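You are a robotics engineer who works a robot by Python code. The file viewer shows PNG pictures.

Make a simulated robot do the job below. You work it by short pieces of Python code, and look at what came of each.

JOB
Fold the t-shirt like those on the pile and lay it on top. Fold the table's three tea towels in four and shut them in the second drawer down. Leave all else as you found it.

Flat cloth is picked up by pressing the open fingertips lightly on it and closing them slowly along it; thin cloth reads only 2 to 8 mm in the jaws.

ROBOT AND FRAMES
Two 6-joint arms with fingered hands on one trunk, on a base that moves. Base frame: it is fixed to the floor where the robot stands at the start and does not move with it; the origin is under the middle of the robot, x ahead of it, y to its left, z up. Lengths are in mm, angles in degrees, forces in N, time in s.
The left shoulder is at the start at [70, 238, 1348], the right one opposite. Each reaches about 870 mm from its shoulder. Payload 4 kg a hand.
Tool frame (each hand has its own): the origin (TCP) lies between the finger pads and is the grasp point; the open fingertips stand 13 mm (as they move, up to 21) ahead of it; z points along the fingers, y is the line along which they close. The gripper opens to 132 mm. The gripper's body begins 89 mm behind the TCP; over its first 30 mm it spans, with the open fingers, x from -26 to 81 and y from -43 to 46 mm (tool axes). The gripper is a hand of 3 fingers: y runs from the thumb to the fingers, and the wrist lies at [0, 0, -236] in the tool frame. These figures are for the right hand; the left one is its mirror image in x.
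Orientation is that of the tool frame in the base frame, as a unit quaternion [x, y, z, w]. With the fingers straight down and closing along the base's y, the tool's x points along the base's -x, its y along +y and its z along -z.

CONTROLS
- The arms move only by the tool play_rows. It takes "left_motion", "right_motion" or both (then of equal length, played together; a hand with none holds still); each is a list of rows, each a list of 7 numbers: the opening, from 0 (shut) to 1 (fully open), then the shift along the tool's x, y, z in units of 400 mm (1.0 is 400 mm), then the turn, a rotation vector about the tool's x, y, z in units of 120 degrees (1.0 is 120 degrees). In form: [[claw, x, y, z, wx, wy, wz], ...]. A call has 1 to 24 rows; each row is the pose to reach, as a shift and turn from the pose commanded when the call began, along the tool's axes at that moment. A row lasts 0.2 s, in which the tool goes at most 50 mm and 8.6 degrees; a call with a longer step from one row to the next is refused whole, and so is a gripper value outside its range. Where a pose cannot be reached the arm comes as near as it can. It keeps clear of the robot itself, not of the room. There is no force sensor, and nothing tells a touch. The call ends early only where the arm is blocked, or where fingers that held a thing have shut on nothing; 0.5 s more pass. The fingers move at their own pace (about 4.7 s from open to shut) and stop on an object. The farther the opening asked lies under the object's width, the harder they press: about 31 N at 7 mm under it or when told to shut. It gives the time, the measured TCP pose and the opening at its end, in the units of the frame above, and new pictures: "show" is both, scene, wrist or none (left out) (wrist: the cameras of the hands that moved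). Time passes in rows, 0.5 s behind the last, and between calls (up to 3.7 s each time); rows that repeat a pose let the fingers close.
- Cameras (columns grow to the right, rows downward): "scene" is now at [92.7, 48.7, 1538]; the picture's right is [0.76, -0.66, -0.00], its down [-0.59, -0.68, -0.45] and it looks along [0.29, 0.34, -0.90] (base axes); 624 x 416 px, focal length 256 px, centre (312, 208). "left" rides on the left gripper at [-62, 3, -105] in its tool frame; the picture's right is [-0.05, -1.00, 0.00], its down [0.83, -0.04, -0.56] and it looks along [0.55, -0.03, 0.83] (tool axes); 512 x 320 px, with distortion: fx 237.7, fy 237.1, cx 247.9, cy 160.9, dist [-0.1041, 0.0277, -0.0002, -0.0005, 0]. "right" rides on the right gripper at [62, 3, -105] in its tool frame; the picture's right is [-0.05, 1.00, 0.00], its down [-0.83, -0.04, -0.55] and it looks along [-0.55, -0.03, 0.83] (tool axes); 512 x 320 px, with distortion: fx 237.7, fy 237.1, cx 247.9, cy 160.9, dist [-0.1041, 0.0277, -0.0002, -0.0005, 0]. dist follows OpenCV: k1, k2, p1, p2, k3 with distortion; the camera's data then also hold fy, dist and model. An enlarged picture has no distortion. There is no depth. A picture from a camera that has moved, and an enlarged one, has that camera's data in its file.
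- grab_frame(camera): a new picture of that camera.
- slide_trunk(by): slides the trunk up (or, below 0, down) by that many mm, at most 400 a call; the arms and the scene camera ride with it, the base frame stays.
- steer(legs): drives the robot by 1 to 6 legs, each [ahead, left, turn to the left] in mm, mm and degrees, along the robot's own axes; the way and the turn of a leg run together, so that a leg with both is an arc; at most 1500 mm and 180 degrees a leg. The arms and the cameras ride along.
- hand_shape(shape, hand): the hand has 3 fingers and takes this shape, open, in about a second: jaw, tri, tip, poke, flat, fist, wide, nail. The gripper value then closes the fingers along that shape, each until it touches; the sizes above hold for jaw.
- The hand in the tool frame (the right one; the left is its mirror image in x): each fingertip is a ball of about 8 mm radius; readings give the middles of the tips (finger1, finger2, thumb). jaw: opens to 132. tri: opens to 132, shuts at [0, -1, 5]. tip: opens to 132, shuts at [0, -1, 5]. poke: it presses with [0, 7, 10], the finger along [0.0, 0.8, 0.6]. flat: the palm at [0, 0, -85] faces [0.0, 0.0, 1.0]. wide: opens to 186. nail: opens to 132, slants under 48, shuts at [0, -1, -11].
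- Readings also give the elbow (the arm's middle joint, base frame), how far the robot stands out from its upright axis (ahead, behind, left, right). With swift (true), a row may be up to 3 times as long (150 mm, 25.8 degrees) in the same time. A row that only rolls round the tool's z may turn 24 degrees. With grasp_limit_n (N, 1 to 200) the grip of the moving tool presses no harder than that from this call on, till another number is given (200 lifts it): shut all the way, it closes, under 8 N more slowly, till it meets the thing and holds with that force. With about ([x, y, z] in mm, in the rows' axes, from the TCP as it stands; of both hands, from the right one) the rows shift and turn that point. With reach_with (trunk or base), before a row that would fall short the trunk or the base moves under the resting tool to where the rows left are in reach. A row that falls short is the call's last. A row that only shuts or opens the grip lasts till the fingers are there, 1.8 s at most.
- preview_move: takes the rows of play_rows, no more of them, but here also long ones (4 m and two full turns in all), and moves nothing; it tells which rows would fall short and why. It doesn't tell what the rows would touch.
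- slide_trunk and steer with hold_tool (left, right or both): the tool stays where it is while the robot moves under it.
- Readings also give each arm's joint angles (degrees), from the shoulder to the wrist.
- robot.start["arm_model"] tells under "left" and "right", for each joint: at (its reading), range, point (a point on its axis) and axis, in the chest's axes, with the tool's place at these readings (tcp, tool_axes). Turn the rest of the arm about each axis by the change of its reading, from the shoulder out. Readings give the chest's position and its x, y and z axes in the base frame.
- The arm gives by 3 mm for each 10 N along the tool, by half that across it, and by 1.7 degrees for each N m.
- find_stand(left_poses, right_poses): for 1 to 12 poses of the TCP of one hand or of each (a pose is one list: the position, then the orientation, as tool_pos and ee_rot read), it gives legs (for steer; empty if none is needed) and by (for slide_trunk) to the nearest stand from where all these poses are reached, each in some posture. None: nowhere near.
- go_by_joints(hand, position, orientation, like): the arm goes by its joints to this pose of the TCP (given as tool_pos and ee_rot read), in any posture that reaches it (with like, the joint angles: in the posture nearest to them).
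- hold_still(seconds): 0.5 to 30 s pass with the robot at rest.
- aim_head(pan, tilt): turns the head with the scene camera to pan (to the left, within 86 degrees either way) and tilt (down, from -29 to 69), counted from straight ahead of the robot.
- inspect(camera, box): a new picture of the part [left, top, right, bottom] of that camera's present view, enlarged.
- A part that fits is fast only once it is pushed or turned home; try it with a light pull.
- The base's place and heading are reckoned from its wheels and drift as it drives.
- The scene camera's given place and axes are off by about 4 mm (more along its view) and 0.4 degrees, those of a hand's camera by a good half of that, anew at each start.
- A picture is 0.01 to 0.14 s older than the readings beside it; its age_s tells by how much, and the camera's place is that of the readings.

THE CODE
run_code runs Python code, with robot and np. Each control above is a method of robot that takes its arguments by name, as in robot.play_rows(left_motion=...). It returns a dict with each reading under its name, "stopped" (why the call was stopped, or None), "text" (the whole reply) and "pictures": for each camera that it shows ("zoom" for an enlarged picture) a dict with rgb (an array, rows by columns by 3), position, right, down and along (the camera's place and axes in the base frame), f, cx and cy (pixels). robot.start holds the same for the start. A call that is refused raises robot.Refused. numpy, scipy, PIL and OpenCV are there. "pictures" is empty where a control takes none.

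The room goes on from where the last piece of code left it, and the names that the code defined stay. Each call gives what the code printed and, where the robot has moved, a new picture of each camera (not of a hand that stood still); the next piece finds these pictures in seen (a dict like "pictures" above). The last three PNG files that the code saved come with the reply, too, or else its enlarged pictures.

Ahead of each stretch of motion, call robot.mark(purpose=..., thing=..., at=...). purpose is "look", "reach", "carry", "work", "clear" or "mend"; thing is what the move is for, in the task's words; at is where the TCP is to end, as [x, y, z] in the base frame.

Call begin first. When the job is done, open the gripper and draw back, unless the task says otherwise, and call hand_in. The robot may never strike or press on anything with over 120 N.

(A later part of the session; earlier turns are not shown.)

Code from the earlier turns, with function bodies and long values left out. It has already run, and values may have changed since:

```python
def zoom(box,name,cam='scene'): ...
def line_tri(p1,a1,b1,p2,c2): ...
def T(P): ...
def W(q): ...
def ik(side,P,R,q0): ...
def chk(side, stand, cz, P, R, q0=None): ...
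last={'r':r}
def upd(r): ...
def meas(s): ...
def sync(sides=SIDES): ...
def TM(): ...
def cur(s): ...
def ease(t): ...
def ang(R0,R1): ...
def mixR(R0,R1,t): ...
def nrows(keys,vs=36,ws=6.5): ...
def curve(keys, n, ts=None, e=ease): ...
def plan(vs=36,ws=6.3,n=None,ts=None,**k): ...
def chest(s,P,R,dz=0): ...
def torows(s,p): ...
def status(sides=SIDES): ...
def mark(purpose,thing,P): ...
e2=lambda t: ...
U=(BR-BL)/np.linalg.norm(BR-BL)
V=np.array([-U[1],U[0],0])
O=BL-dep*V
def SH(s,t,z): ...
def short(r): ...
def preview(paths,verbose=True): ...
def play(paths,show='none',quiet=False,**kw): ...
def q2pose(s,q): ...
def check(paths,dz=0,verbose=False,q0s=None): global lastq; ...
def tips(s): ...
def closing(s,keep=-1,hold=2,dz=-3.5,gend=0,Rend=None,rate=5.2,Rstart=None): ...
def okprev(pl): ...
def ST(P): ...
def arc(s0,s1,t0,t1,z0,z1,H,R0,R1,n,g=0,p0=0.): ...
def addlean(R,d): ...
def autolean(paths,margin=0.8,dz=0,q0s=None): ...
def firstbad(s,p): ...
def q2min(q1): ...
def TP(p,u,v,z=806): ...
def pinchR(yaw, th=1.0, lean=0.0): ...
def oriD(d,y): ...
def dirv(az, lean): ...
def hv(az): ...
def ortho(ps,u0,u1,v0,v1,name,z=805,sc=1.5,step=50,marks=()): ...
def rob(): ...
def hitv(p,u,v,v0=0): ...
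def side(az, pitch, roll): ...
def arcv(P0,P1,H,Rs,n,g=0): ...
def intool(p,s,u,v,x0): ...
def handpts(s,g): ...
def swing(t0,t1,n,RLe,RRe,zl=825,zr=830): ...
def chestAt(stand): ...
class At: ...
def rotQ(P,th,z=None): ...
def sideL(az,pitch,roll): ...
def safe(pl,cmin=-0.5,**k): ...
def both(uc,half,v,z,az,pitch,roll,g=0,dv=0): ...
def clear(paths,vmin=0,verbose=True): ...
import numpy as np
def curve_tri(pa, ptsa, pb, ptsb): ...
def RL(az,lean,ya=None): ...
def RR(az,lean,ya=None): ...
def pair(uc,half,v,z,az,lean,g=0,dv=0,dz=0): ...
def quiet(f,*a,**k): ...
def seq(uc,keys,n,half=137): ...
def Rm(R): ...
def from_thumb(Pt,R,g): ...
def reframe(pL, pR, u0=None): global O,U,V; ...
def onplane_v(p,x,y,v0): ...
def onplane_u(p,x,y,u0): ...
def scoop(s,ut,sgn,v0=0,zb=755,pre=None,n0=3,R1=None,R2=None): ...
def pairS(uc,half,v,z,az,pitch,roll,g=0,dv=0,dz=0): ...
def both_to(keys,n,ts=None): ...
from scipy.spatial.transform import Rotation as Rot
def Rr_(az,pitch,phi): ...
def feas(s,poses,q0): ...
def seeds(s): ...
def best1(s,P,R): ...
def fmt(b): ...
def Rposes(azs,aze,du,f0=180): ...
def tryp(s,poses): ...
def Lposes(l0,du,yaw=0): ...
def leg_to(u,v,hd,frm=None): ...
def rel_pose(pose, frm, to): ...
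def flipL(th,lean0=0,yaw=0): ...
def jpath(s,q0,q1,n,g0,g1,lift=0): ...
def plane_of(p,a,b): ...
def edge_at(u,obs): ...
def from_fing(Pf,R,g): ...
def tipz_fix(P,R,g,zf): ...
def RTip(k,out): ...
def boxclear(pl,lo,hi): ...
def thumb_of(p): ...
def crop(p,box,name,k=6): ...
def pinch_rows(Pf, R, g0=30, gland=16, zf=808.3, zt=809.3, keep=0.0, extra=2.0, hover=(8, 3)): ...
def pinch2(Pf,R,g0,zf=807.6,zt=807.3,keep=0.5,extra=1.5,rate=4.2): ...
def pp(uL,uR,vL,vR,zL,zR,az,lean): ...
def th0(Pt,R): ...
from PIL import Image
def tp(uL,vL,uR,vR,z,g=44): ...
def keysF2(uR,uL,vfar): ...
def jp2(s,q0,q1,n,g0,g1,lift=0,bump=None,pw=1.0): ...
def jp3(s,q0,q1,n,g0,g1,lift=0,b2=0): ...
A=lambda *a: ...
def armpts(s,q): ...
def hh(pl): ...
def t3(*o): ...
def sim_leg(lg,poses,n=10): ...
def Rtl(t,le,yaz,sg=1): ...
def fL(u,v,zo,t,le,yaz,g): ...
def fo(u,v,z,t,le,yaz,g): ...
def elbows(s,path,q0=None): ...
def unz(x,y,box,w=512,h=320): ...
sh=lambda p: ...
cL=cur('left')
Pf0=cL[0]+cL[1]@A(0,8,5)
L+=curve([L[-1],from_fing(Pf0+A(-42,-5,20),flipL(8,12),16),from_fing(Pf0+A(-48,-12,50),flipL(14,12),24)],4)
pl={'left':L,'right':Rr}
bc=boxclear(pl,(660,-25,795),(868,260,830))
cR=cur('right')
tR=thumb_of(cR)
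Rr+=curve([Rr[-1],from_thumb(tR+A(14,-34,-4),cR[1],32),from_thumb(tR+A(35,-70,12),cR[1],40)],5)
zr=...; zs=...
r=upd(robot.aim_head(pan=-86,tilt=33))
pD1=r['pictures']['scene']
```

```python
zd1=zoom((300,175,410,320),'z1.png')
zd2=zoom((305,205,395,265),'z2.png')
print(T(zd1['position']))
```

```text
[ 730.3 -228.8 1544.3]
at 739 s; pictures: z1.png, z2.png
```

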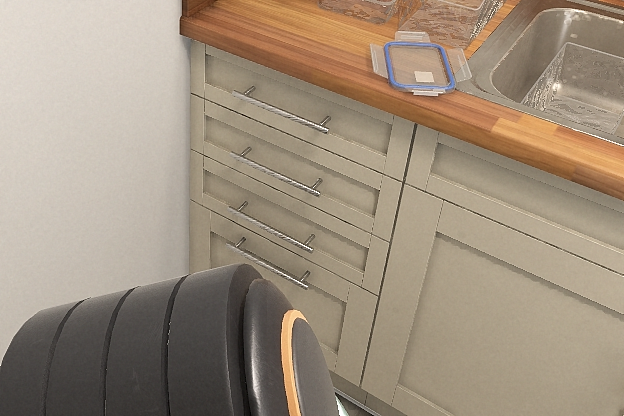

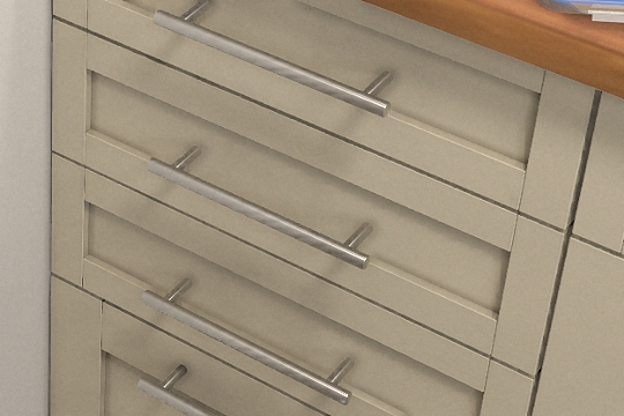

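```python
for uw in (1455,1470,1485):
    print(uw,[np.round(onplane_u(zd2,x,y,uw)) for x,y in [(52,15),(52,153),(51,273)]],'counter corner',np.round(onplane_u(zd1,181,17,uw)),np.round(onplane_u(zd1,181,35,uw)))
print('counter edge z900',[np.round(TP(pD1,x,y,900)) for x,y in [(310,181),(450,233),(620,296)]])
print('floor line', [np.round(TP(pD1,x,y,0)) for x,y in [(385,327),(460,372),(520,408)]])
for vp in (-1240,-1260,-1280):
    print(vp,'fronts',[np.round(onplane_v(zd2,x,y,vp)) for x,y in [(52,15),(52,153),(567,234),(534,379)]],'handle',[np.round(onplane_v(zd2,x,y,vp+30)) for x,y in [(152,165),(365,262)]])
```

```text
1455 [array([ 1455., -1156.,   786.]), array([ 1455., -1157.,   649.]), array([ 1455., -1156.,   519.])] counter corner [ 1455. -1130.   956.] [ 1455. -1130.   921.]
1470 [array([ 1470., -1176.,   770.]), array([ 1470., -1176.,   630.]), array([ 1470., -1175.,   497.])] counter corner [ 1470. -1149.   944.] [ 1470. -1148.   908.]
1485 [array([ 1485., -1195.,   754.]), array([ 1485., -1195.,   612.]), array([ 1485., -1194.,   476.])] counter corner [ 1485. -1167.   932.] [ 1485. -1167.   895.]
counter edge z900 [array([ 1521., -1218.,   900.]), array([  793., -1208.,   900.]), array([  309., -1202.,   900.])]
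floor line [array([  957., -1283.,     0.]), array([  513., -1291.,     0.]), array([  235., -1296.,     0.])]
-1240 fronts [array([ 1520., -1240.,   717.]), array([ 1520., -1240.,   569.]), array([ 1048., -1240.,   718.]), array([ 1050., -1240.,   573.])] handle [array([ 1390., -1210.,   635.]), array([ 1188., -1210.,   637.])]
-1260 fronts [array([ 1536., -1260.,   701.]), array([ 1535., -1260.,   549.]), array([ 1054., -1260.,   701.]), array([ 1056., -1260.,   554.])] handle [array([ 1404., -1230.,   617.]), array([ 1197., -1230.,   619.])]
-1280 fronts [array([ 1552., -1280.,   685.]), array([ 1551., -1280.,   530.]), array([ 1060., -1280.,   685.]), array([ 1063., -1280.,   534.])] handle [array([ 1417., -1250.,   598.]), array([ 1206., -1250.,   600.])]
at 739 s; pictures: none, as the robot has not moved
```

```python
print('table edge',TP(zr,219,282,802),TP(zr,221,318,802))
for z in (800,808,816):
    print(z,'bottom hem',[np.round(TP(zr,x,y,z)) for x,y in [(160,35),(172,92),(186,160),(188,215)]],'top hem',[np.round(TP(zr,x,y,z)) for x,y in [(183,28),(190,90),(198,157),(213,215)]])
print('tri',t3((zr,190,90),(zs,396,339)),t3((zr,198,157),(zs,420,293)),t3((zr,188,215),(zs,452,262)))
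zr2=zoom((205,35,285,175),'z3.png','right')
```

```text
table edge [1067.6    3.2  802. ] [1103.6    4.3  802. ]
800 bottom hem [array([878., -47., 800.]), array([910., -40., 800.]), array([955., -30., 800.]), array([995., -31., 800.])] top hem [array([869., -26., 800.]), array([908., -22., 800.]), array([955., -16., 800.]), array([1006.,    1.,  800.])]
808 bottom hem [array([881., -56., 808.]), array([911., -49., 808.]), array([953., -39., 808.]), array([991., -40., 808.])] top hem [array([872., -36., 808.]), array([909., -32., 808.]), array([953., -26., 808.]), array([1001.,  -11.,  808.])]
816 bottom hem [array([884., -64., 816.]), array([912., -58., 816.]), array([951., -49., 816.]), array([986., -50., 816.])] top hem [array([876., -46., 816.]), array([910., -42., 816.]), array([951., -37., 816.]), array([995., -23., 816.])]
tri (array([908.5, -12.5, 793.9]), array([1.9, 1.9])) (array([956.7,  -7. , 793.1]), array([0.5, 0.5])) (array([1001.1,  -15. ,  786.5]), array([1.9, 1.9]))
at 739 s; pictures: z3.png
```

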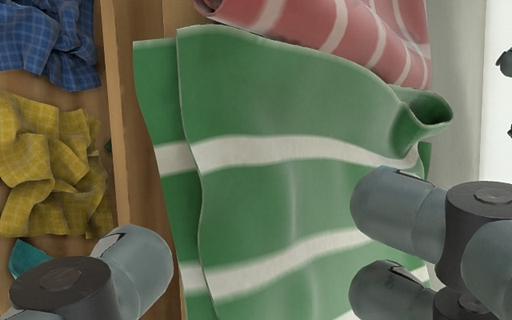

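```python
def FT(u,F,Th,az,s='right'):
    # pose from the fingers' middle F=(v,z) and the thumb Th=(v,z); the hand points toward az
    d=A(*F)-A(*Th); D=np.linalg.norm(d); g=max(0,D-17)
    pitch=np.degrees(np.arctan2(d[0],d[1]))
    R=Rr_(az,pitch,0)
    return from_thumb((u,Th[0],Th[1]),R,g)
def pick_rows(s,u,e,az,zf=811,draw=20,n0=6):
    # e: v of the table's edge
    c=cur(s); f0=e+draw
    rows=curve([c,FT(u,(e-14,828),(e-48,766),az),FT(u,(f0,826),(e-15,762),az)],n0)
    rows+=[FT(u,(f0,819),(e-14,761),az),FT(u,(f0,813),(e-14,760),az),FT(u,(f0,zf),(e-14,762),az)]
    n=9
    for i in range(1,n+1):
        k=i/n; F=(f0-(draw+1)*min(1,k*1.25),zf+(4*max(0,k-0.6)/0.4)); D=17+(59.6-17)*(1-k)
        tv=e-14+3*k-6*np.sin(np.pi*k); dv=min(F[0]-tv,D*0.75); Th=(F[0]-dv,F[1]-np.sqrt(D*D-dv*dv))
        rows.append(FT(u,F,Th,az))
    return rows+[rows[-1]]*2
for az in (100,108):
    Rr=pick_rows('right',938,0.5,az)
    print(az,check({'right':Rr}),clear({'right':Rr}))
print([(np.round(thumb_of(p)[1:]),round(p[2]),round(np.degrees(np.arcsin(-p[1][2,2])))) for p in Rr])
```

```text
right n 20 err 0.0@13 body -3.6@12 step 20 4.4 min [-27. -13. 101.  36. -76. -91.] max [-23.  10. 109.  72. -63. -79.]
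clear {'right': (0.7, 11, 0)}
100 False {'right': (0.7, 11, 0)}
right n 20 err 0.0@5 body -1.1@12 step 22 4.3 min [-23. -10.  98.  39. -78. -93.] max [-19.  10. 108.  72. -70. -80.]
clear {'right': (0.7, 11, 0)}
108 False {'right': (0.7, 11, 0)}
[(array([-79., 814.]), 42, 27), (array([-72., 792.]), 46, 28), (array([-60., 774.]), 50, 28), (array([-45., 765.]), 54, 29), (array([-28., 763.]), 55, 29), (array([-14., 762.]), 56, 29), (array([-14., 761.]), 50, 30), (array([-14., 760.]), 46, 33), (array([-14., 762.]), 43, 35), (array([-15., 767.]), 38, 37), (array([-17., 772.]), 33, 39), (array([-18., 776.]), 28, 40), (array([-18., 781.]), 24, 41), (array([-18., 784.]), 19, 41), (array([-17., 787.]), 14, 39), (array([-15., 791.]), 9, 35), (array([-13., 796.]), 5, 35), (array([-10., 801.]), 0, 36), (array([-10., 801.]), 0, 36), (array([-10., 801.]), 0, 36)]
at 739 s; pictures: none, as the robot has not moved
```

```python
Rr=pick_rows('right',948,0.5,116,draw=22)
print(feas('right',Rr,last['r']['right_joint angles'])[0])
if safe({'right':Rr},cmin=-2):
    mark('reach','green tea towel, hems',Rr[-1][0])
    r=play({'right':Rr[:7]},show='wrist')
    zr=zoom((140,50,380,230),'z3.png','right'); print(tips('right'))
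```

```text
0.6443513180608846
right n 20 err 0.0@4 body 0.6@12 step 22 5.0 min [-21.  -9.  94.  38. -85. -95.] max [-13.  10. 107.  72. -78. -80.]
clear {'right': (0.7, 13, 1)}
right at [942.1  -0.6 792.9] off [ 0.7 -0.5  0.4] ang 0.4 gap 50.4 tips [[11.3, 33.3, 5.6], [-11.4, 33.7, 4.8], [0.0, -33.8, 3.1]] q [-13.6, -3.3, 0.0, 95.1, 56.0, -78.7, -93.0]
t 740.8 chest z 1311.9
[[922.4  14.6 818.3]
 [943.1  24.  819. ]
 [948.6 -14.3 762.5]]
at 741 s; pictures: scene, right, z3.png
```

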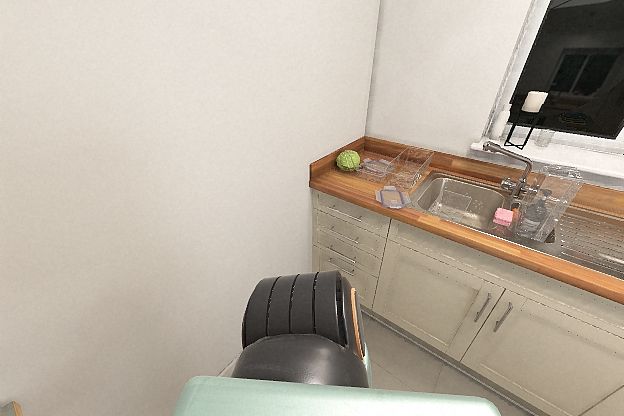

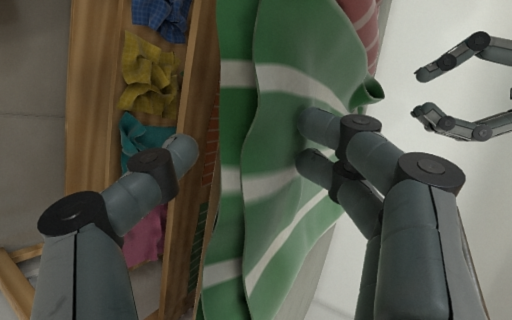

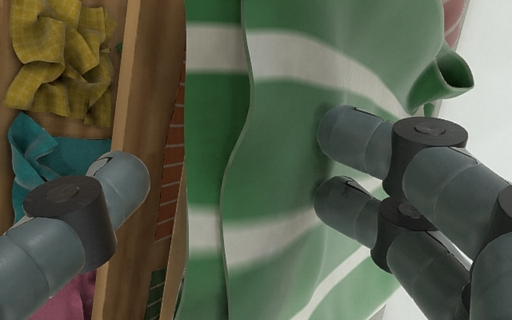

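```python
r=play({'right':Rr[7:]},show='wrist',grasp_limit_n=16)
zr=zoom((140,50,380,230),'z3.png','right'); print(tips('right'))
```

```text
right at [947.3  -9.4 811.8] off [ 0.2 -0.8  0.9] ang 0.3 gap 0.0 tips [[11.9, 8.8, 7.3], [-11.8, 8.2, 7.3], [0.4, -8.9, 5.1]] q [-14.4, -3.5, 0.0, 101.8, 50.8, -82.6, -87.6]
t 743.9 chest z 1312.0
[[931.7  -4.7 814.7]
 [953.2   5.4 814.1]
 [947.3 -10.6 801.6]]
at 744 s; pictures: scene, right, z3.png
```

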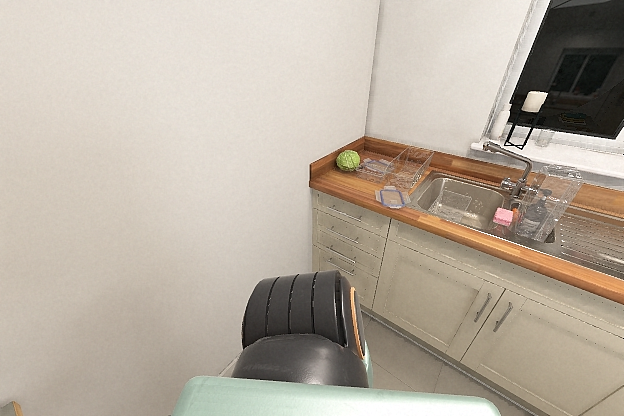

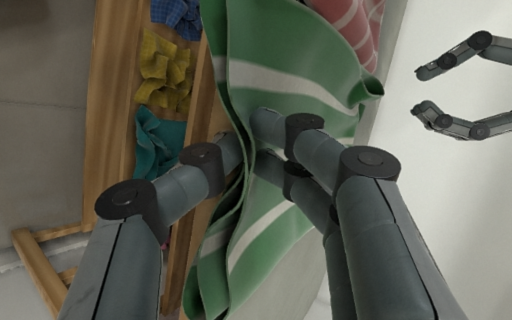

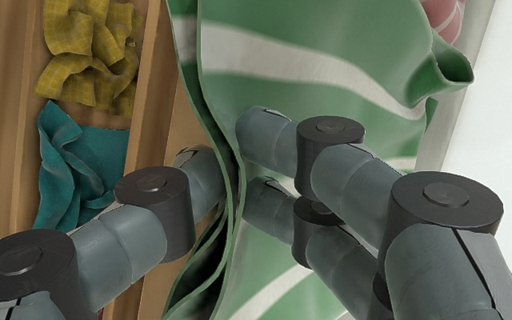

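```python
zr=zoom((180,130,290,300),'z3.png','right')
mark('look','green tea towel',cur('right')[0])
r=upd(robot.aim_head(pan=0,tilt=50)); sync()
zs=zoom((215,205,375,345),'z1.png')
```

```text
at 746 s; pictures: scene, z3.png, z1.png
```

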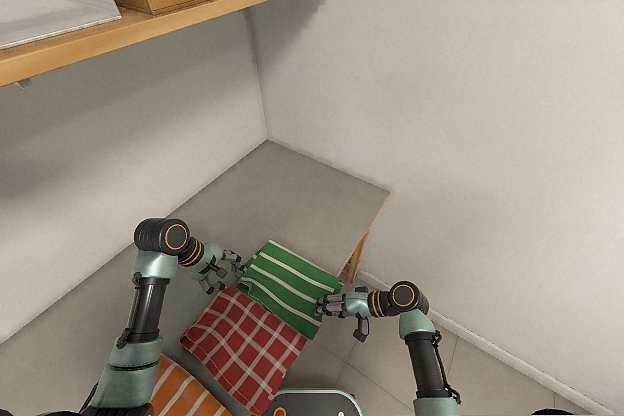

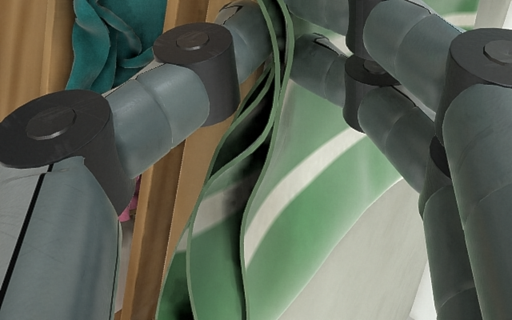

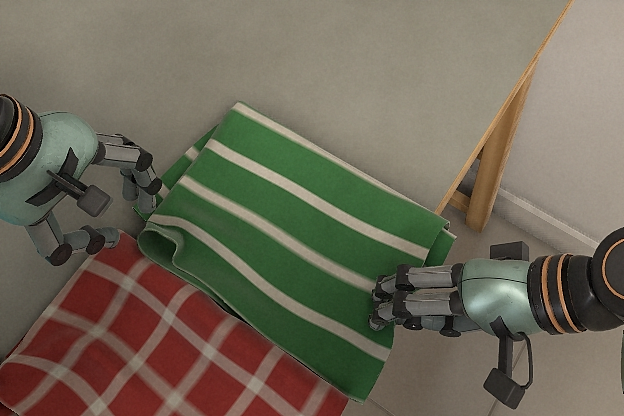

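```python
def Rz_(a): return Rot.from_rotvec([0,0,np.radians(a)]).as_matrix()
def Rx_(a): return Rot.from_rotvec([np.radians(a),0,0]).as_matrix()
def body(ah,lf,z,st=None):
    u0,v0,h0=rob() if st is None else st; a=np.radians(h0)
    return A(u0-np.sin(a)*ah-np.cos(a)*lf, v0+np.cos(a)*ah-np.sin(a)*lf, z)
R0g=cur('right')[1]; h0=rob()[2]
def Rhang(R0,azT,dl): return Rz_(azT-90)@Rx_(-dl)@R0
for ah,lf,z,dl in [(430,-140,1075,15),(430,-140,1075,25),(470,-140,1075,20),(470,-140,1040,25),(470,-140,1040,35)]:
    p=(body(ah,lf,z),Rhang(R0g,90+h0,dl),0); b=best1('right',*p[:2]); print(ah,lf,z,dl,np.round(p[0]),round(b[0],1),None if b[1] is None else np.round(b[1]))
pL=(body(380,215,960),Rz_(h0)@RL(85,50),40); b=best1('left',*pL[:2]);print(np.round(pL[0]),b[0],np.round(b[1]))
```

```text
430 -140 1075 15 [1066.  -64. 1075.] -99 None
430 -140 1075 25 [1066.  -64. 1075.] -99 None
470 -140 1075 20 [1099.  -42. 1075.] -99 None
470 -140 1040 25 [1099.  -42. 1040.] -99 None
470 -140 1040 35 [1099.  -42. 1040.] -99 None
Traceback (most recent call last):
  File "code366", line 11, in <module>
    pL=(body(380,215,960),Rz_(h0)@RL(85,50),40); b=best1('left',*pL[:2]);print(np.round(pL[0]),b[0],np.round(b[1]))
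                                                                                                    ~~~~~~~~^^^^^^
TypeError: loop of ufunc does not support argument 0 of type NoneType which has no callable rint method
at 746 s; pictures: none, as the robot has not moved
```

```python
print(robot.start['arm_model']['right']['range'], hv(90), np.shape(hv(90)))
qR=np.array(last['r']['right_joint angles']);qL=np.array(last['r']['left_joint angles'])
for ah,lf,z,dl in [(430,-140,1075,0),(430,-140,1075,15),(500,-140,1075,10),(500,-140,1040,10),(550,-140,1060,15),(430,-140,950,25)]:
    p=(body(ah,lf,z),Rhang(R0g,90+h0,dl),0); q,e=ik('right',*chest('right',p[0],p[1]),np.array([0,5,0,110,30,-80,0.]))[:2]; print(ah,lf,z,dl,np.round(q),round(e,1))
for ah,lf,z,le in [(380,215,960,50),(400,215,930,60),(430,215,930,60)]:
    p=(body(ah,lf,z),Rz_(h0)@RL(85,le),40); q,e=ik('left',*chest('left',p[0],p[1]),qL)[:2]; print(ah,lf,z,le,np.round(q),round(e,1))
```

```text
[[-66.0, 170.0], [-23.0, 147.0], [0.0, 0.0], [2.0, 144.0], [-164.0, 164.0], [-115.0, 115.0], [-172.0, 172.0]] [0. 1. 0.] (3,)
430 -140 1075 0 [ -6.   5.   0. 144.  29. -88. -13.] 37.9
430 -140 1075 15 [   6.   -5.    0.  144.   20. -115.  -10.] 14.3
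500 -140 1075 10 [   8.   -6.    0.  136.   16. -104.  -15.] 0.0
500 -140 1040 10 [  3.  -6.   0. 134.  17. -97. -17.] 0.0
550 -140 1060 15 [  17.   -4.    0.  123.   18. -104.  -13.] 0.0
430 -140 950 25 [ -8.  -5.   0. 133.  17. -99. -16.] 0.0
380 215 960 50 [-40.  -5.   0. 144.   5. -53.  -6.] 14.0
400 215 930 60 [-42.  -3.   0. 136.   9. -35.  -6.] 0.0
430 215 930 60 [-35.  -3.   0. 133.   8. -39.  -4.] 0.0
at 746 s; pictures: none, as the robot has not moved
```

```python
cR=cur('right');cL=cur('left')
kR=[cR,(A(962,-12,860),R0g,0),(A(1010,15,975),Rhang(R0g,85,5),0),(A(1085,35,1085),Rhang(R0g,70,10),0),(body(535,-150,1085),Rhang(R0g,90+h0+8,12),0)]
kL=[cL,(A(850,200,925),mixR(cL[1],Rz_(h0)@RL(80,58),0.3),30),(body(430,225,940),Rz_(h0)@RL(80,58),44)]
print(np.round(kR[-1][0]),np.round(kL[-1][0]))
pl={'right':curve(kR,20),'left':curve(kL,20)}
print(safe(pl),hh(pl),boxclear({'left':pl['left']},(440,-25,795),(868,270,835)))
```

```text
[1158.  -14. 1085.] [862. 239. 940.]
right n 20 err 0.0@12 body 4.0@9 step 36 4.9 min [ -14.   -5.  104.   33. -113.  -86.] max [ 21.   6. 126.  52. -84. -11.]
left n 20 err 0.0@6 body 19.7@19 step 8 3.7 min [ -34.   11.  118.   12. -107.  -21.] max [ -0.  19. 139.  34. -43.   9.]
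clear {'right': (10.6, 0, 2), 'left': (71.9, 0, 2)}
True 194.4 {'left': 38.9}
at 746 s; pictures: scene
```

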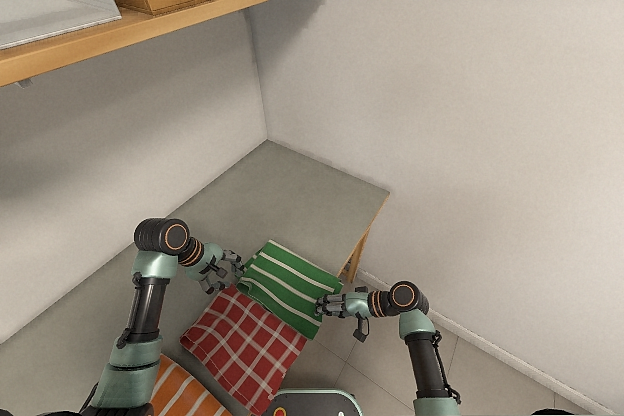

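```python
mark('carry','green tea towel',(1170,-900,660))
r=play(pl,show='wrist')
zs=zoom((270,110,440,290),'z1.png')
```

```text
right at [1157.8  -13.7 1084.8] off [-0.7  0.2 -0.2] ang 0.5 gap 0.0 tips [[12.2, 7.5, 7.7], [-12.1, 8.3, 5.5], [0.2, -8.5, 5.2]] q [17.7, 5.6, 0.0, 126.8, 31.8, -104.2, -11.4]
left at [861.9 238.  939.5] off [ 0.  -0.5 -0.5] ang 0.2 gap 41.2 tips [[-11.6, 29.0, 5.5], [12.1, 30.1, 6.3], [0.2, -30.2, 4.7]] q [-34.3, 10.3, 0.0, 135.7, 12.0, -42.7, 9.4]
t 750.5 chest z 1311.9
at 752 s; pictures: scene, right, left, z1.png
```

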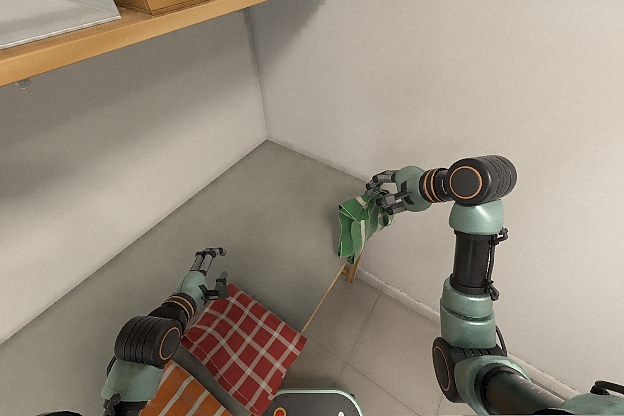

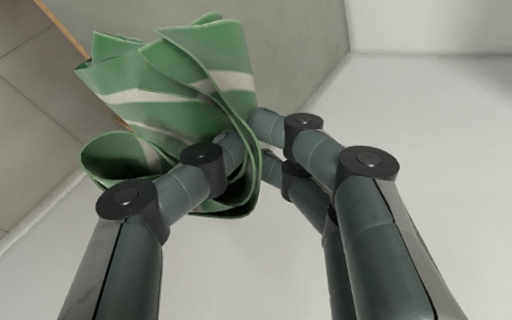

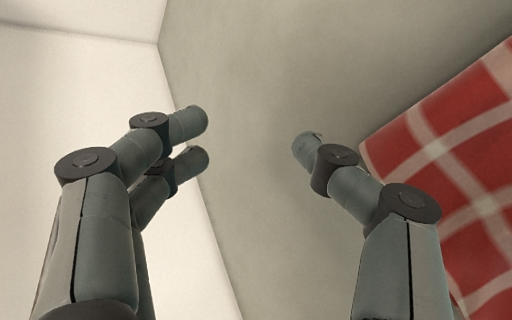

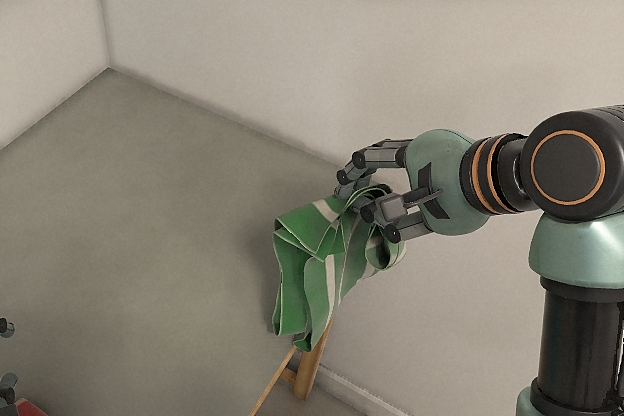

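```python
zs=zoom((325,175,405,275),'z1.png'); zr=zoom((50,0,310,230),'z3.png','right')
```

```text
at 753 s; pictures: z1.png, z3.png
```

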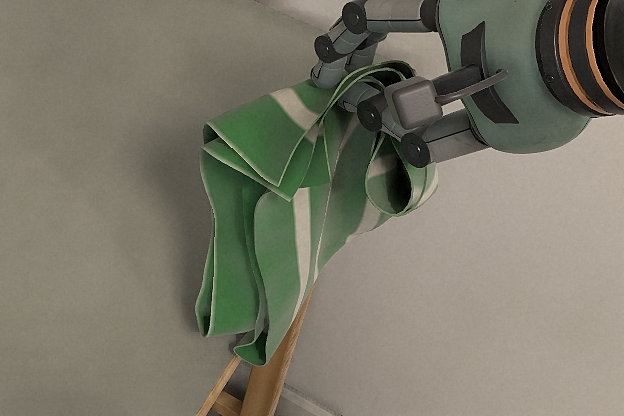

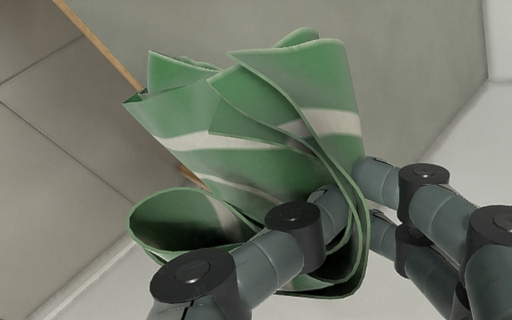

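```python
def pose_after(lg,st,t=1):
    u0,v0,h0=st; th=np.radians(lg[2])*t
    Vm=np.eye(2) if abs(th)<1e-6 else np.array([[np.sin(th),-(1-np.cos(th))],[1-np.cos(th),np.sin(th)]])/th
    x=Vm@np.array(lg[:2])*t; a=np.radians(h0); f=np.array([-np.sin(a),np.cos(a)]); l=np.array([-np.cos(a),-np.sin(a)])
    p=np.array([u0,v0])+x[0]*f+x[1]*l; return (p[0],p[1],h0+lg[2]*t)
def bodypts(poses=None):
    # points (x,y,z,r) of the robot in the table frame at its present stand
    out=[np.r_[body(a,l,150),0] for a in (240,-270) for l in (210,-210)]+[np.r_[body(70,l,last['r']['chest position'][2]),62] for l in (238,-238)]
    for s in ('left','right'):
        p=cur(s) if poses is None or s not in poses else poses[s][-1]
        e=elbows(s,[p] if poses is None or s not in poses else poses[s])[-1]; out+=[np.r_[e[1],62]]
        hp=handpts(s,p[2]); out+=[np.r_[x,r] for x,r in zip(p[0]+hp[:,:3]@p[1].T,hp[:,3])]
    return np.array(out)
def route(stands,poses=None,extra=(),n=12):
    st0=tuple(float(x) for x in rob()); X=bodypts(poses)
    if len(extra): X=np.vstack([X,extra])
    st=st0; legs=[]; res=dict(wall=1e9,counter=1e9,table=1e9,shelf=1e9)
    for to in stands:
        lg=[float(x) for x in leg_to(*to,frm=st)]; legs.append(lg)
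        for i in range(1,n+1):
            q=pose_after(lg,st,i/n); Y=(X[:,:3]-A(st0[0],st0[1],0))@Rz_(q[2]-st0[2]).T+A(q[0],q[1],0); rr=X[:,3]
            res['wall']=min(res['wall'],(WALL-Y[:,0]-rr).min())
            res['counter']=min(res['counter'],(np.hypot(np.maximum(Y[:,1]-CNT,0),np.maximum(Y[:,2]-1100,0))-rr).min())
            hi=Y[:,2]>400
            res['table']=min(res['table'],(np.hypot(np.maximum(-30-Y[hi,1],0),np.maximum(Y[hi,2]-835,0))-rr[hi]).min())
            res['shelf']=min(res['shelf'],(150-Y[~hi,1]).min())
        st=to
    print({k:round(v) for k,v in res.items()}); return legs
WALL=1465;CNT=-1170
cR=cur('right');h0=rob()[2]
Rr=curve([cR,(body(450,-215,960),Rhang(R0g,90+h0,28),0)],7)
print(safe({'right':Rr}))
tw=[np.r_[Rr[-1][0]-A(0,0,dz),95] for dz in (100,230)]
for mid in [(760,-560,-110),(720,-520,-100),(780,-600,-125)]:
    legs=route([mid,(1075,-620,-180)],{'right':Rr}); print(np.round(legs))
```

```text
right n 7 err 0.0@0 body 17.1@0 step 29 3.2 min [  -3.    8.  127.   34. -104.  -10.] max [ 16.  25. 129.  43. -93.   2.]
clear {'right': (181.2, 6, 0)}
True
{'wall': 30, 'counter': 64, 'table': 70, 'shelf': 62}
[[  86. -399.  -54.]
 [ 245.  238.  -70.]]
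{'wall': 30, 'counter': 66, 'table': 70, 'shelf': 60}
[[  19. -352.  -44.]
 [ 331.  226.  -80.]]
{'wall': 30, 'counter': 54, 'table': 70, 'shelf': 64}
[[ 163. -436.  -69.]
 [ 160.  262.  -55.]]
at 753 s; pictures: scene
```

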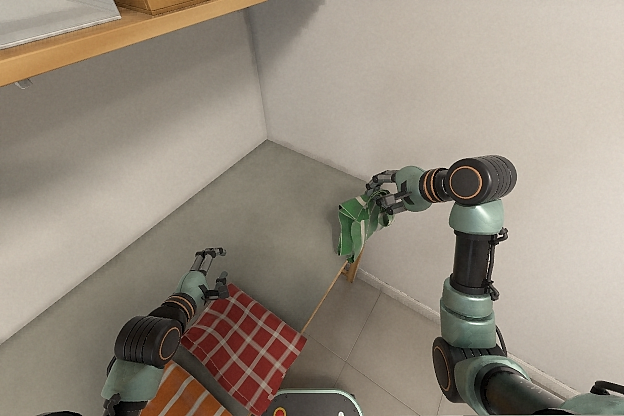

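```python
legs=route([(720,-500,-100),(1050,-615,-180)],{'right':Rr}); print(np.round(legs))
r=play({'right':Rr},quiet=True)
if not r['bad']:
    r=upd(robot.steer(legs=legs)); sync(); print(r['stopped'],rob()); status()
```

```text
{'wall': 55, 'counter': 71, 'table': 70, 'shelf': 58}
[[  23. -332.  -44.]
 [ 326.  194.  -80.]]
None (np.float64(1069.243152992677), np.float64(-625.1908609131873), np.float64(178.95068255871814))
left at [ 1279.  -1058.1   940. ] off [0. 0. 0.] ang 0.0 gap 41.2 tips [[-11.6, 29.0, 5.5], [12.1, 30.1, 6.3], [0.2, -30.2, 4.7]] q [-34.3, 10.2, 0.0, 135.7, 12.0, -42.8, 9.3]
right at [  840.  -1067.9   960.4] off [0. 0. 0.] ang 0.0 gap 0.0 tips [[12.7, 7.2, 5.4], [-11.7, 6.8, 6.1], [0.2, -8.5, 5.2]] q [-2.9, 24.7, 0.0, 128.6, 42.1, -93.3, 1.9]
t 761.2 chest z 1311.9
at 762 s; pictures: scene, right, left
```

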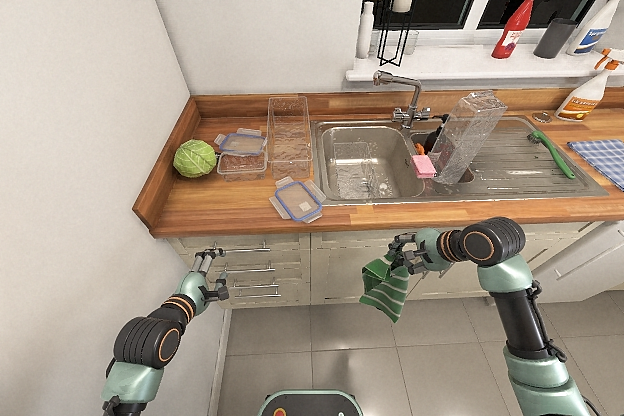

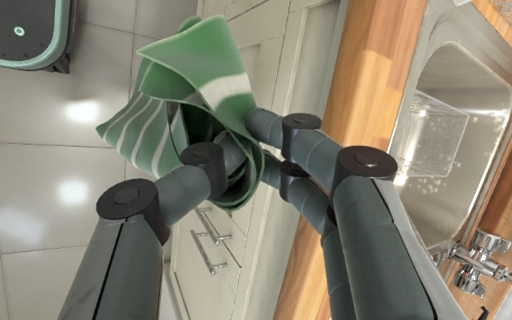

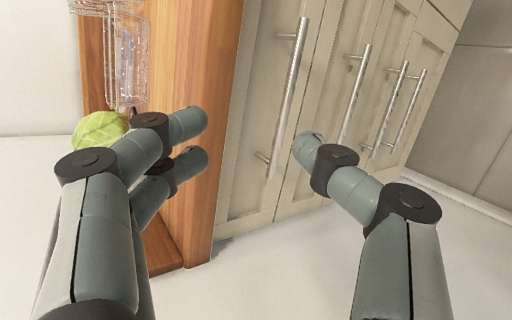

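```python
ps=seen['scene'];pl_=seen['left'];pr_=seen['right']
zs=zoom((150,215,330,320),'z1.png'); zl=zoom((240,0,470,200),'z2.png','left')
```

```text
at 763 s; pictures: z1.png, z2.png
```

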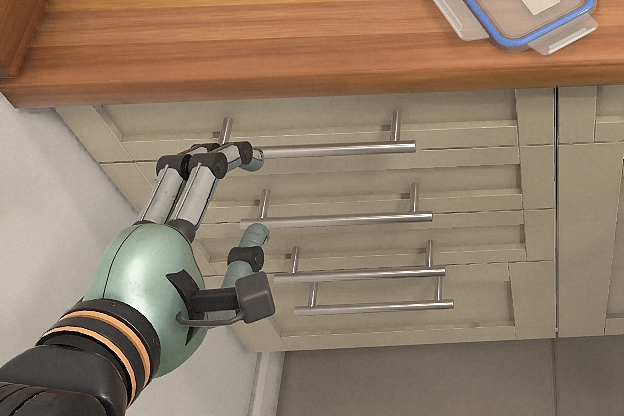

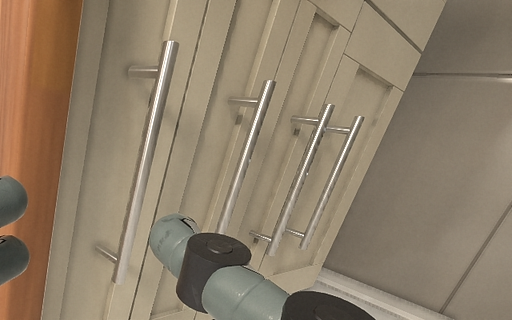

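```python
print('h1 right end',t3((zs,415,147),(zl,172,42)))
print('h2 right end',t3((zs,432,217),(zl,271,81)))
print('h3 right end',t3((zs,445,271),(zl,330,104)),' left end',t3((zs,274,278),(zl,271,255)))
print('h4 right end',t3((zs,453,304),(zl,360,116)),' left end',t3((zs,294,311),(zl,303,249)))
print('h2 post base',t3((zs,414,184),(zl,229,102)),'h1 post base',t3((zs,396,111),(zl,128,71)),'h1 left post base',t3((zs,228,118),(zl,96,248)))
print('counter corner bottom',t3((zs,16,106),(pl_,210,262)))
print('with first view: h2 right',t3((zs,432,217),(zd2,367,262),(zl,271,81)),'h2 left',t3((zs,241,222),(zd2,150,164)))
```

```text
h1 right end (array([ 1186.7, -1178.3,   805.8]), array([2.4, 2.4]))
h2 right end (array([ 1186.9, -1175.3,   670.8]), array([1.8, 1.8]))
h3 right end (array([ 1187.1, -1173.2,   540.3]), array([1.4, 1.4]))  left end (array([ 1311.1, -1076.7,   757.3]), array([1.7, 1.7]))
h4 right end (array([ 1187.2, -1173.3,   442.3]), array([0.9, 0.9]))  left end (array([ 1352.3, -1132.4,   539.8]), array([0.3, 0.3]))
h2 post base (array([ 1208.8, -1215.3,   667.6]), array([2.3, 2.3])) h1 post base (array([ 1207.2, -1216.7,   808.5]), array([2.3, 2.3])) h1 left post base (array([ 1368.6, -1220.6,   799.1]), array([1.9, 1.9]))
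counter corner bottom (array([ 1527.1, -1190.1,   870.2]), array([0.6, 0.6]))
with first view: h2 right (array([ 1183.8, -1187.4,   653.5]), array([6.5, 7.7, 3.1])) h2 left (array([ 1385.3, -1188. ,   653. ]), array([6.5, 6.5]))
at 763 s; pictures: none, as the robot has not moved
```

```python
zq=zoom((470,195,624,245),'z3.png')
print('counter lower edge',[np.round(TP(zs,x,y,869),1) for x,y in [(60,106),(300,97),(600,85)]])
print('stack right gap',[np.round(onplane_v(zs,x,y,-1205),1) for x,y in [(556,100),(556,146),(556,208),(556,260),(556,336)]])
print('stack left',[np.round(onplane_v(zs,x,y,-1213),1) for x,y in [(100,163),(245,351)]])
print('bottom edge z?',[np.round(onplane_v(zs,x,y,-1208),1) for x,y in [(285,350),(550,338)]])
```

```text
counter lower edge [array([ 1489.4, -1190.6,   869. ]), array([ 1282.2, -1195.4,   869. ]), array([ 1018.6, -1202.4,   869. ])]
stack right gap [array([ 1057.7, -1205. ,   842.5]), array([ 1058.1, -1205. ,   761.6]), array([ 1058.8, -1205. ,   630.7]), array([ 1059.5, -1205. ,   495.1]), array([ 1060.8, -1205. ,   235.1])]
stack left [array([ 1516.1, -1213. ,   732. ]), array([ 1522. , -1213. ,   178.1])]
bottom edge z? [array([ 1458.5, -1208. ,   193.2]), array([ 1069.6, -1208. ,   218.9])]
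at 763 s; pictures: z3.png
```

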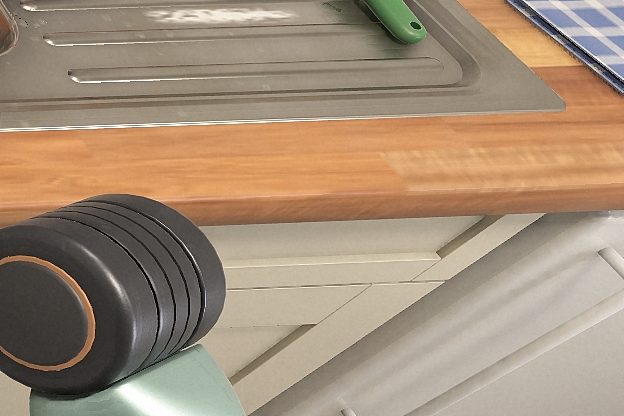

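```python
FR_T=(O.copy(),U.copy(),V.copy())
a_=np.radians(181.43); Oc=W((1287,-1212,0)); Uc=W((1287+np.cos(a_),-1212+np.sin(a_),0))-Oc
FR_C=(Oc[:len(O)].copy(),Uc[:len(U)].copy(),A(-Uc[1],Uc[0],0)[:len(V)].copy())
def use(fr):
    global O,U,V
    O,U,V=[x.copy() for x in fr]
use(FR_C); print(rob()); status()
print('h2',t3((zs,432,217),(zl,271,81)),'h1',t3((zs,415,147),(zl,172,42)),'corner',t3((zs,16,106),(pl_,210,262)))
DOUT=0.0; DTOP=735; DFLOOR=610; HZ=668; HV=-33; WALLC=-236
def boxes():
    b={'cab':((-240,0,0),(2000,600,869)),'top':((-240,-20,869),(2000,600,906)),'wall':((-900,-3000,0),(WALLC,600,3000)),
       'h1':((-101,HV-6,HZ+130),(101,0,HZ+143)),'h3':((-101,HV-6,HZ-138),(101,0,HZ-125))}
    if DOUT>0:
        b.update({'front':((-226,-DOUT,DTOP-138),(226,-DOUT+20,DTOP)),'floor':((-205,-DOUT,DFLOOR-15),(205,0,DFLOOR)),
                  'sideL':((-208,-DOUT,DFLOOR),(-192,0,DTOP-15)),'sideR':((192,-DOUT,DFLOOR),(208,0,DTOP-15))})
    return b
def clear2(pl,verbose=True):
    out={}
    for s in pl:
        best=min((boxclear({s:pl[s]},lo,hi)[s],k) for k,(lo,hi) in boxes().items())
        e=elbows(s,pl[s]); out[s]=(best,'elbow-wall',round(e[:,1,0].min()-62-WALLC))
    if verbose: print('clear2',out)
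    return out
def safe2(pl,cmin=1.0):
    ok=check(pl); c=clear2(pl)
    return ok and min(v[0][0] for v in c.values())>=cmin and min(v[2] for v in c.values())>10 and okprev(pl)
qL=np.array(last['r']['left_joint angles'])
for pitch in (25,35,45):
    R=Rr_(90,pitch,0)
    print(pitch,[round(feas('left',[(A(0,v,HZ),R,0)],qL)[0],1) for v in (-33,-150,-250,-330,-380)],clear2({'left':[(A(0,HV,HZ),R,36)]},False))
```

```text
(np.float64(203.04484455636174), np.float64(-592.0606398277733), np.float64(-2.4793174412923236))
left at [   4.1 -154.1  940. ] off [0. 0. 0.] ang 0.0 gap 41.2 tips [[-11.6, 29.0, 5.5], [12.1, 30.1, 6.3], [0.2, -30.2, 4.7]] q [-34.3, 10.2, 0.0, 135.7, 12.0, -42.8, 9.3]
right at [ 443.3 -155.2  960.4] off [0. 0. 0.] ang 0.0 gap 0.0 tips [[12.7, 7.2, 5.4], [-11.7, 6.8, 6.1], [0.2, -8.5, 5.2]] q [-2.9, 24.7, 0.0, 128.6, 42.1, -93.3, 1.9]
t 761.2 chest z 1311.9
h2 (array([ 99.1, -39.2, 670.8]), array([1.8, 1.8])) h1 (array([ 99.5, -36.2, 805.8]), array([2.4, 2.4])) corner (array([-240.6,  -15.9,  870.2]), array([0.6, 0.6]))
25 [np.float64(7.8), np.float64(6.8), np.float64(6.0), np.float64(5.5), np.float64(5.2)] {'left': ((9.3, 'cab'), 'elbow-wall', 158)}
35 [np.float64(7.8), np.float64(6.7), np.float64(5.7), np.float64(5.0), np.float64(4.7)] {'left': ((5.7, 'cab'), 'elbow-wall', 158)}
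45 [np.float64(7.9), np.float64(6.6), np.float64(5.5), np.float64(4.6), np.float64(4.2)] {'left': ((2.7, 'cab'), 'elbow-wall', 158)}
at 763 s; pictures: none, as the robot has not moved
```

```python
HV=-38
Rh=Rr_(90,30,0)
pre=(A(0,HV,HZ)-Rh[:,2]*55,Rh,38)
L=curve([cur('left'),(A(2,-140,800),Rh,40),pre],9)
if safe2({'left':L}):
    mark('reach','second drawer handle',(0,HV,HZ))
    r=play({'left':L},show='wrist')
    pl2_=seen['left']; zl2=zoom((150,0,400,260),'z2.png','left')
```

```text
left n 9 err 0.0@5 body 4.8@4 step 34 3.2 min [-35.  -4.  73. -74. -39.  -1.] max [-12.   7. 132.  11.  -3.  73.]
clear2 {'left': ((55.0, 'h1'), 'elbow-wall', 103)}
left at [  0.  -85.8 695.7] off [ 0.  -0.2  0.2] ang 0.4 gap 37.2 tips [[-12.4, 26.9, 6.5], [12.3, 27.2, 6.0], [-0.1, -27.5, 4.5]] q [-12.7, -2.1, 0.0, 74.0, -60.5, -3.0, 59.7]
t 765.5 chest z 1311.9
at 765 s; pictures: scene, left, z2.png
```

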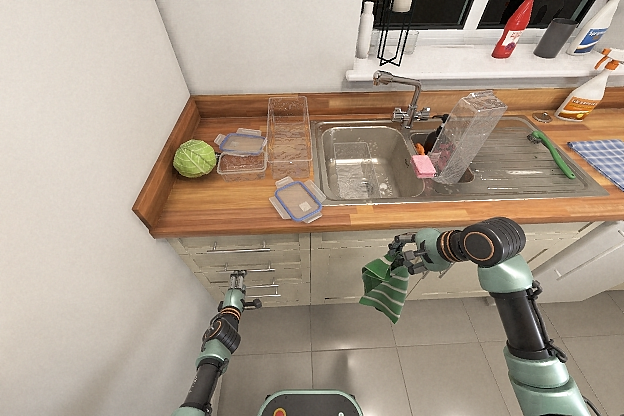

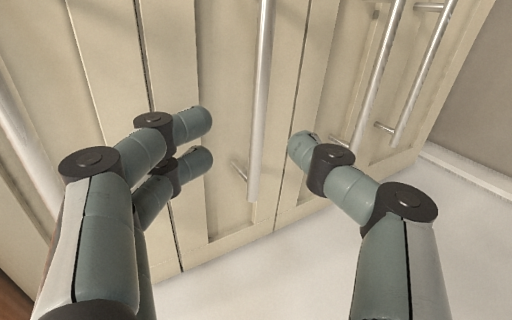

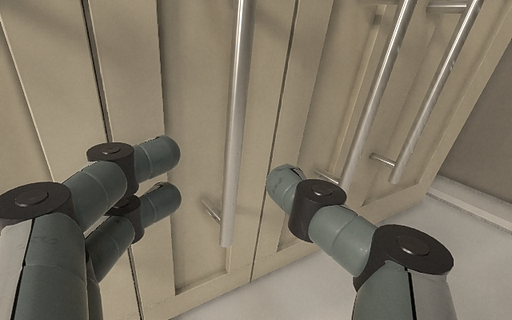

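```python
print('h2 left end',line_tri(zl,(271,81),(222,232),zl2,(226,245)))
print('h2 mid',line_tri(zl,(271,81),(222,232),zl2,(241,60)))
print('h2 right end',line_tri(zl2,(226,245),(245,3),zl,(271,81)))
print('h4 left end',t3((zl,303,249),(zl2,394,182)),'post base h4',t3((zl,284,231),(zl2,371,155)))
print('h3 left post base',t3((zl,251,233),(zl2,316,171)))
```

```text
h2 left end [274.9 477.4 655. ]
h2 mid [292.7 337.8 654.1]
h2 right end [299.6 279.5 654.5]
h4 left end (array([-100.4,  -28.5,  399.7]), array([0.4, 0.4])) post base h4 (array([-84.6,  16. , 389.8]), array([1.6, 1.6]))
h3 left post base (array([-79.6,   9.4, 507.6]), array([0.5, 0.5]))
at 765 s; pictures: none, as the robot has not moved
```

```python
for nm,args in [('left end',(zl,(271,81),(222,232),zl2,(226,245))),('mid',(zl,(271,81),(222,232),zl2,(241,60))),('right end',(zl2,(226,245),(245,3),zl,(271,81)))]:
    print(nm,np.round(T(line_tri(*args)),1))
print('h2 left post base',onplane_u(zl2,203,201,-80))
print('gap 1-2',np.round(T(line_tri(zl,(206,3),(150,222),zl2,(103,100))),1),np.round(T(line_tri(zl,(206,3),(150,222),zl2,(137,290))),1))
print('gap 2-3',np.round(T(line_tri(zl,(300,3),(232,236),zl2,(287,60))),1),np.round(T(line_tri(zl,(300,3),(232,236),zl2,(252,280))),1))
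```

```text
left end [-97.2 -33.  655. ]
mid [ 43.4 -31.6 654.1]
right end [102.1 -31.5 654.5]
h2 left post base [-80.   12.5 653.9]
gap 1-2 [ 16.5  13.2 725. ] [-169.1   15.9  725.4]
gap 2-3 [ 39.9  -8.5 597.9] [-168.7  -28.7  614.8]
at 765 s; pictures: none, as the robot has not moved
```

```python
HV=-32;HZ=654.5
Rh=Rr_(90,42,0); PH=A(2,HV,HZ)+Rh[:,2]*4
def boxes():
    b={'cab':((-240,3,0),(2000,600,869)),'top':((-240,-20,869),(2000,600,906)),'wall':((-900,-3000,0),(WALLC,600,3000)),
       'h1':((-101,HV-6,HZ+132),(103,3,HZ+145)),'h3':((-101,HV-6,HZ-145),(103,3,HZ-132))}
    if DOUT>0:
        b.update({'front':((-226,3-DOUT,585),(228,23-DOUT,723)),'floor':((-205,-DOUT,DFLOOR-15),(205,0,DFLOOR)),
                  'sideL':((-208,-DOUT,DFLOOR),(DL,0,DTOP)),'sideR':((DR,-DOUT,DFLOOR),(210,0,DTOP))})
    return b
L=curve([cur('left'),(PH-Rh[:,2]*25,Rr_(90,39,0),36),(PH,Rh,34)],5)
L+=[(PH,Rh,g) for g in (29,24,19,14,9,4,0,0)]
if safe2({'left':L}):
    r=play({'left':L},show='wrist',grasp_limit_n=30); print(tips('left'))
```

```text
left n 13 err 0.0@1 body 7.1@0 step 18 3.4 min [-10.  -2.  56. -40. -12.  15.] max [  4.  -2.  72. -14.  -5.  39.]
clear2 {'left': ((3.2, 'cab'), 'elbow-wall', 158)}
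left at [  1.8 -27.3 649.8] off [-0.2  1.7 -2. ] ang 0.1 gap 9.6 tips [[-12.1, 9.7, 4.5], [12.0, 10.7, 3.5], [-0.5, -9.1, 2.0]] q [3.6, -1.6, 0.0, 56.1, -15.2, -11.8, 15.5]
t 769.8 chest z 1311.9
[[ 13.9 -17.5 654. ]
 [-10.2 -17.6 655.4]
 [  2.3 -31.9 641.7]]
at 770 s; pictures: scene, left
```

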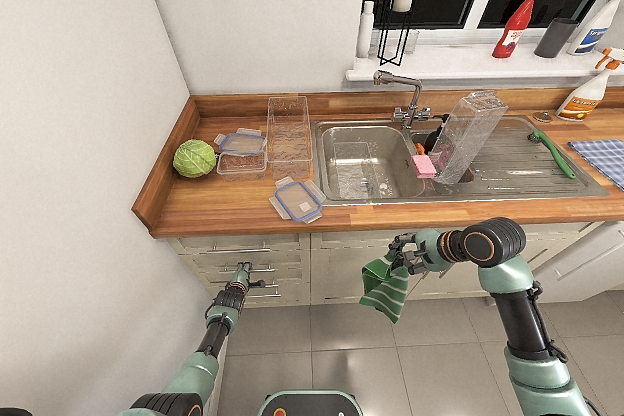

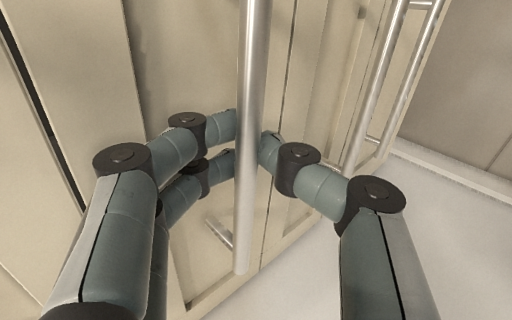

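```python
P0h=A(2,-28,650.5)
L=curve([(P0h,Rh,0),(P0h+A(1.5,-260,0),Rh,0)],12)
if check({'left':L}) and okprev({'left':L}):
    mark('work','second drawer, pull open',L[-1][0])
    r=play({'left':L},show='wrist')
    zs=zoom((140,215,340,365),'z1.png')
```

```text
left n 12 err 0.0@9 body 4.9@11 step 27 0.0 min [-37.  -4.  59. -81. -13.  14.] max [  1.  -2.  86. -14.  -2.  79.]
left at [   2.  -286.5  646.7] off [-1.5  1.5 -3.8] ang 0.6 gap 3.2 tips [[-12.0, 3.0, 2.6], [11.5, 3.2, 3.2], [-0.6, -6.1, 3.3]] q [-36.7, -4.1, 0.0, 85.5, -62.8, -2.5, 60.4]
t 773.0 chest z 1311.8
at 773 s; pictures: scene, left, z1.png
```

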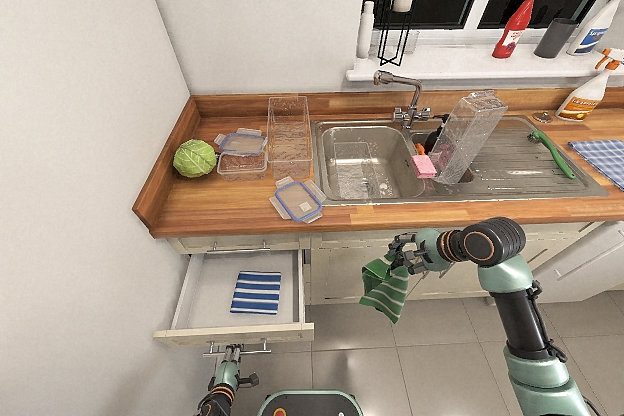

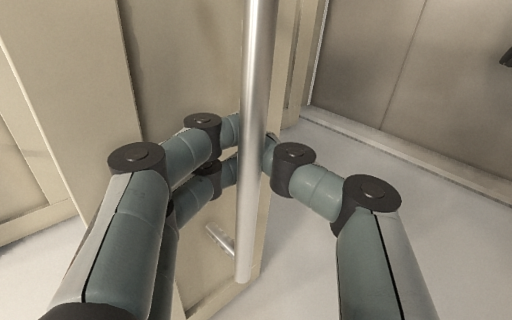

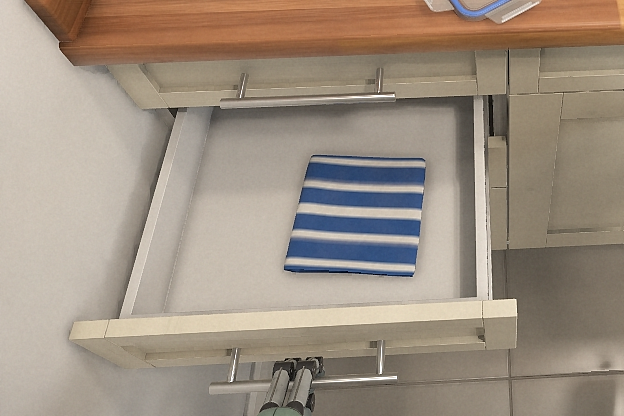

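```python
print('cam',T(zs['position']))
print('front top corners',TP(zs,74,322,723),TP(zs,516,299,723),TP(zs,69,339,723),TP(zs,517,316,723))
for z in (690,700,710): print(z,'top inner L',TP(zs,132,315,z),TP(zs,186,108,z),'R',TP(zs,476,297,z),TP(zs,475,97,z),'outer',TP(zs,119,317,z),TP(zs,489,298,z))
for z in (600,610,620): print(z,'floor L',TP(zs,165,312,z),TP(zs,208,108,z),'R',TP(zs,461,297,z),TP(zs,456,97,z))
ortho(zs,-260,260,-300,160,'o1.png',z=615,sc=1.8,step=20)
```

```text
cam [ 212.4 -460.8 1518.9]
front top corners [-233.3 -238.4  723. ] [ 227.8 -237.1  723. ] [-232.8 -254.7  723. ] [ 228. -254.  723.]
690 top inner L [-191.  -224.9  690. ] [-195.4   31.6  690. ] R [ 184.2 -223.7  690. ] [186.6  30.6 690. ] outer [-204.6 -226.3  690. ] [ 198.6 -225.4  690. ]
700 top inner L [-186.2 -227.7  700. ] [-190.5   25.6  700. ] R [ 184.6 -226.5  700. ] [186.9  24.6 700. ] outer [-199.6 -229.1  700. ] [ 198.8 -228.2  700. ]
710 top inner L [-181.3 -230.6  710. ] [-185.6   19.7  710. ] R [ 184.9 -229.4  710. ] [187.2  18.7 710. ] outer [-194.5 -232.   710. ] [ 198.9 -231.1  710. ]
600 floor L [-195.9 -197.7  600. ] [-207.5   83.5  600. ] R [ 162.8 -197.1  600. ] [155.6  85.2 600. ]
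610 floor L [-191.4 -200.6  610. ] [-202.9   77.6  610. ] R [ 163.3 -200.   610. ] [156.3  79.3 610. ]
620 floor L [-187.  -203.4  620. ] [-198.4   71.7  620. ] R [ 163.9 -202.8  620. ] [156.9  73.3 620. ]
at 773 s; pictures: o1.png
```

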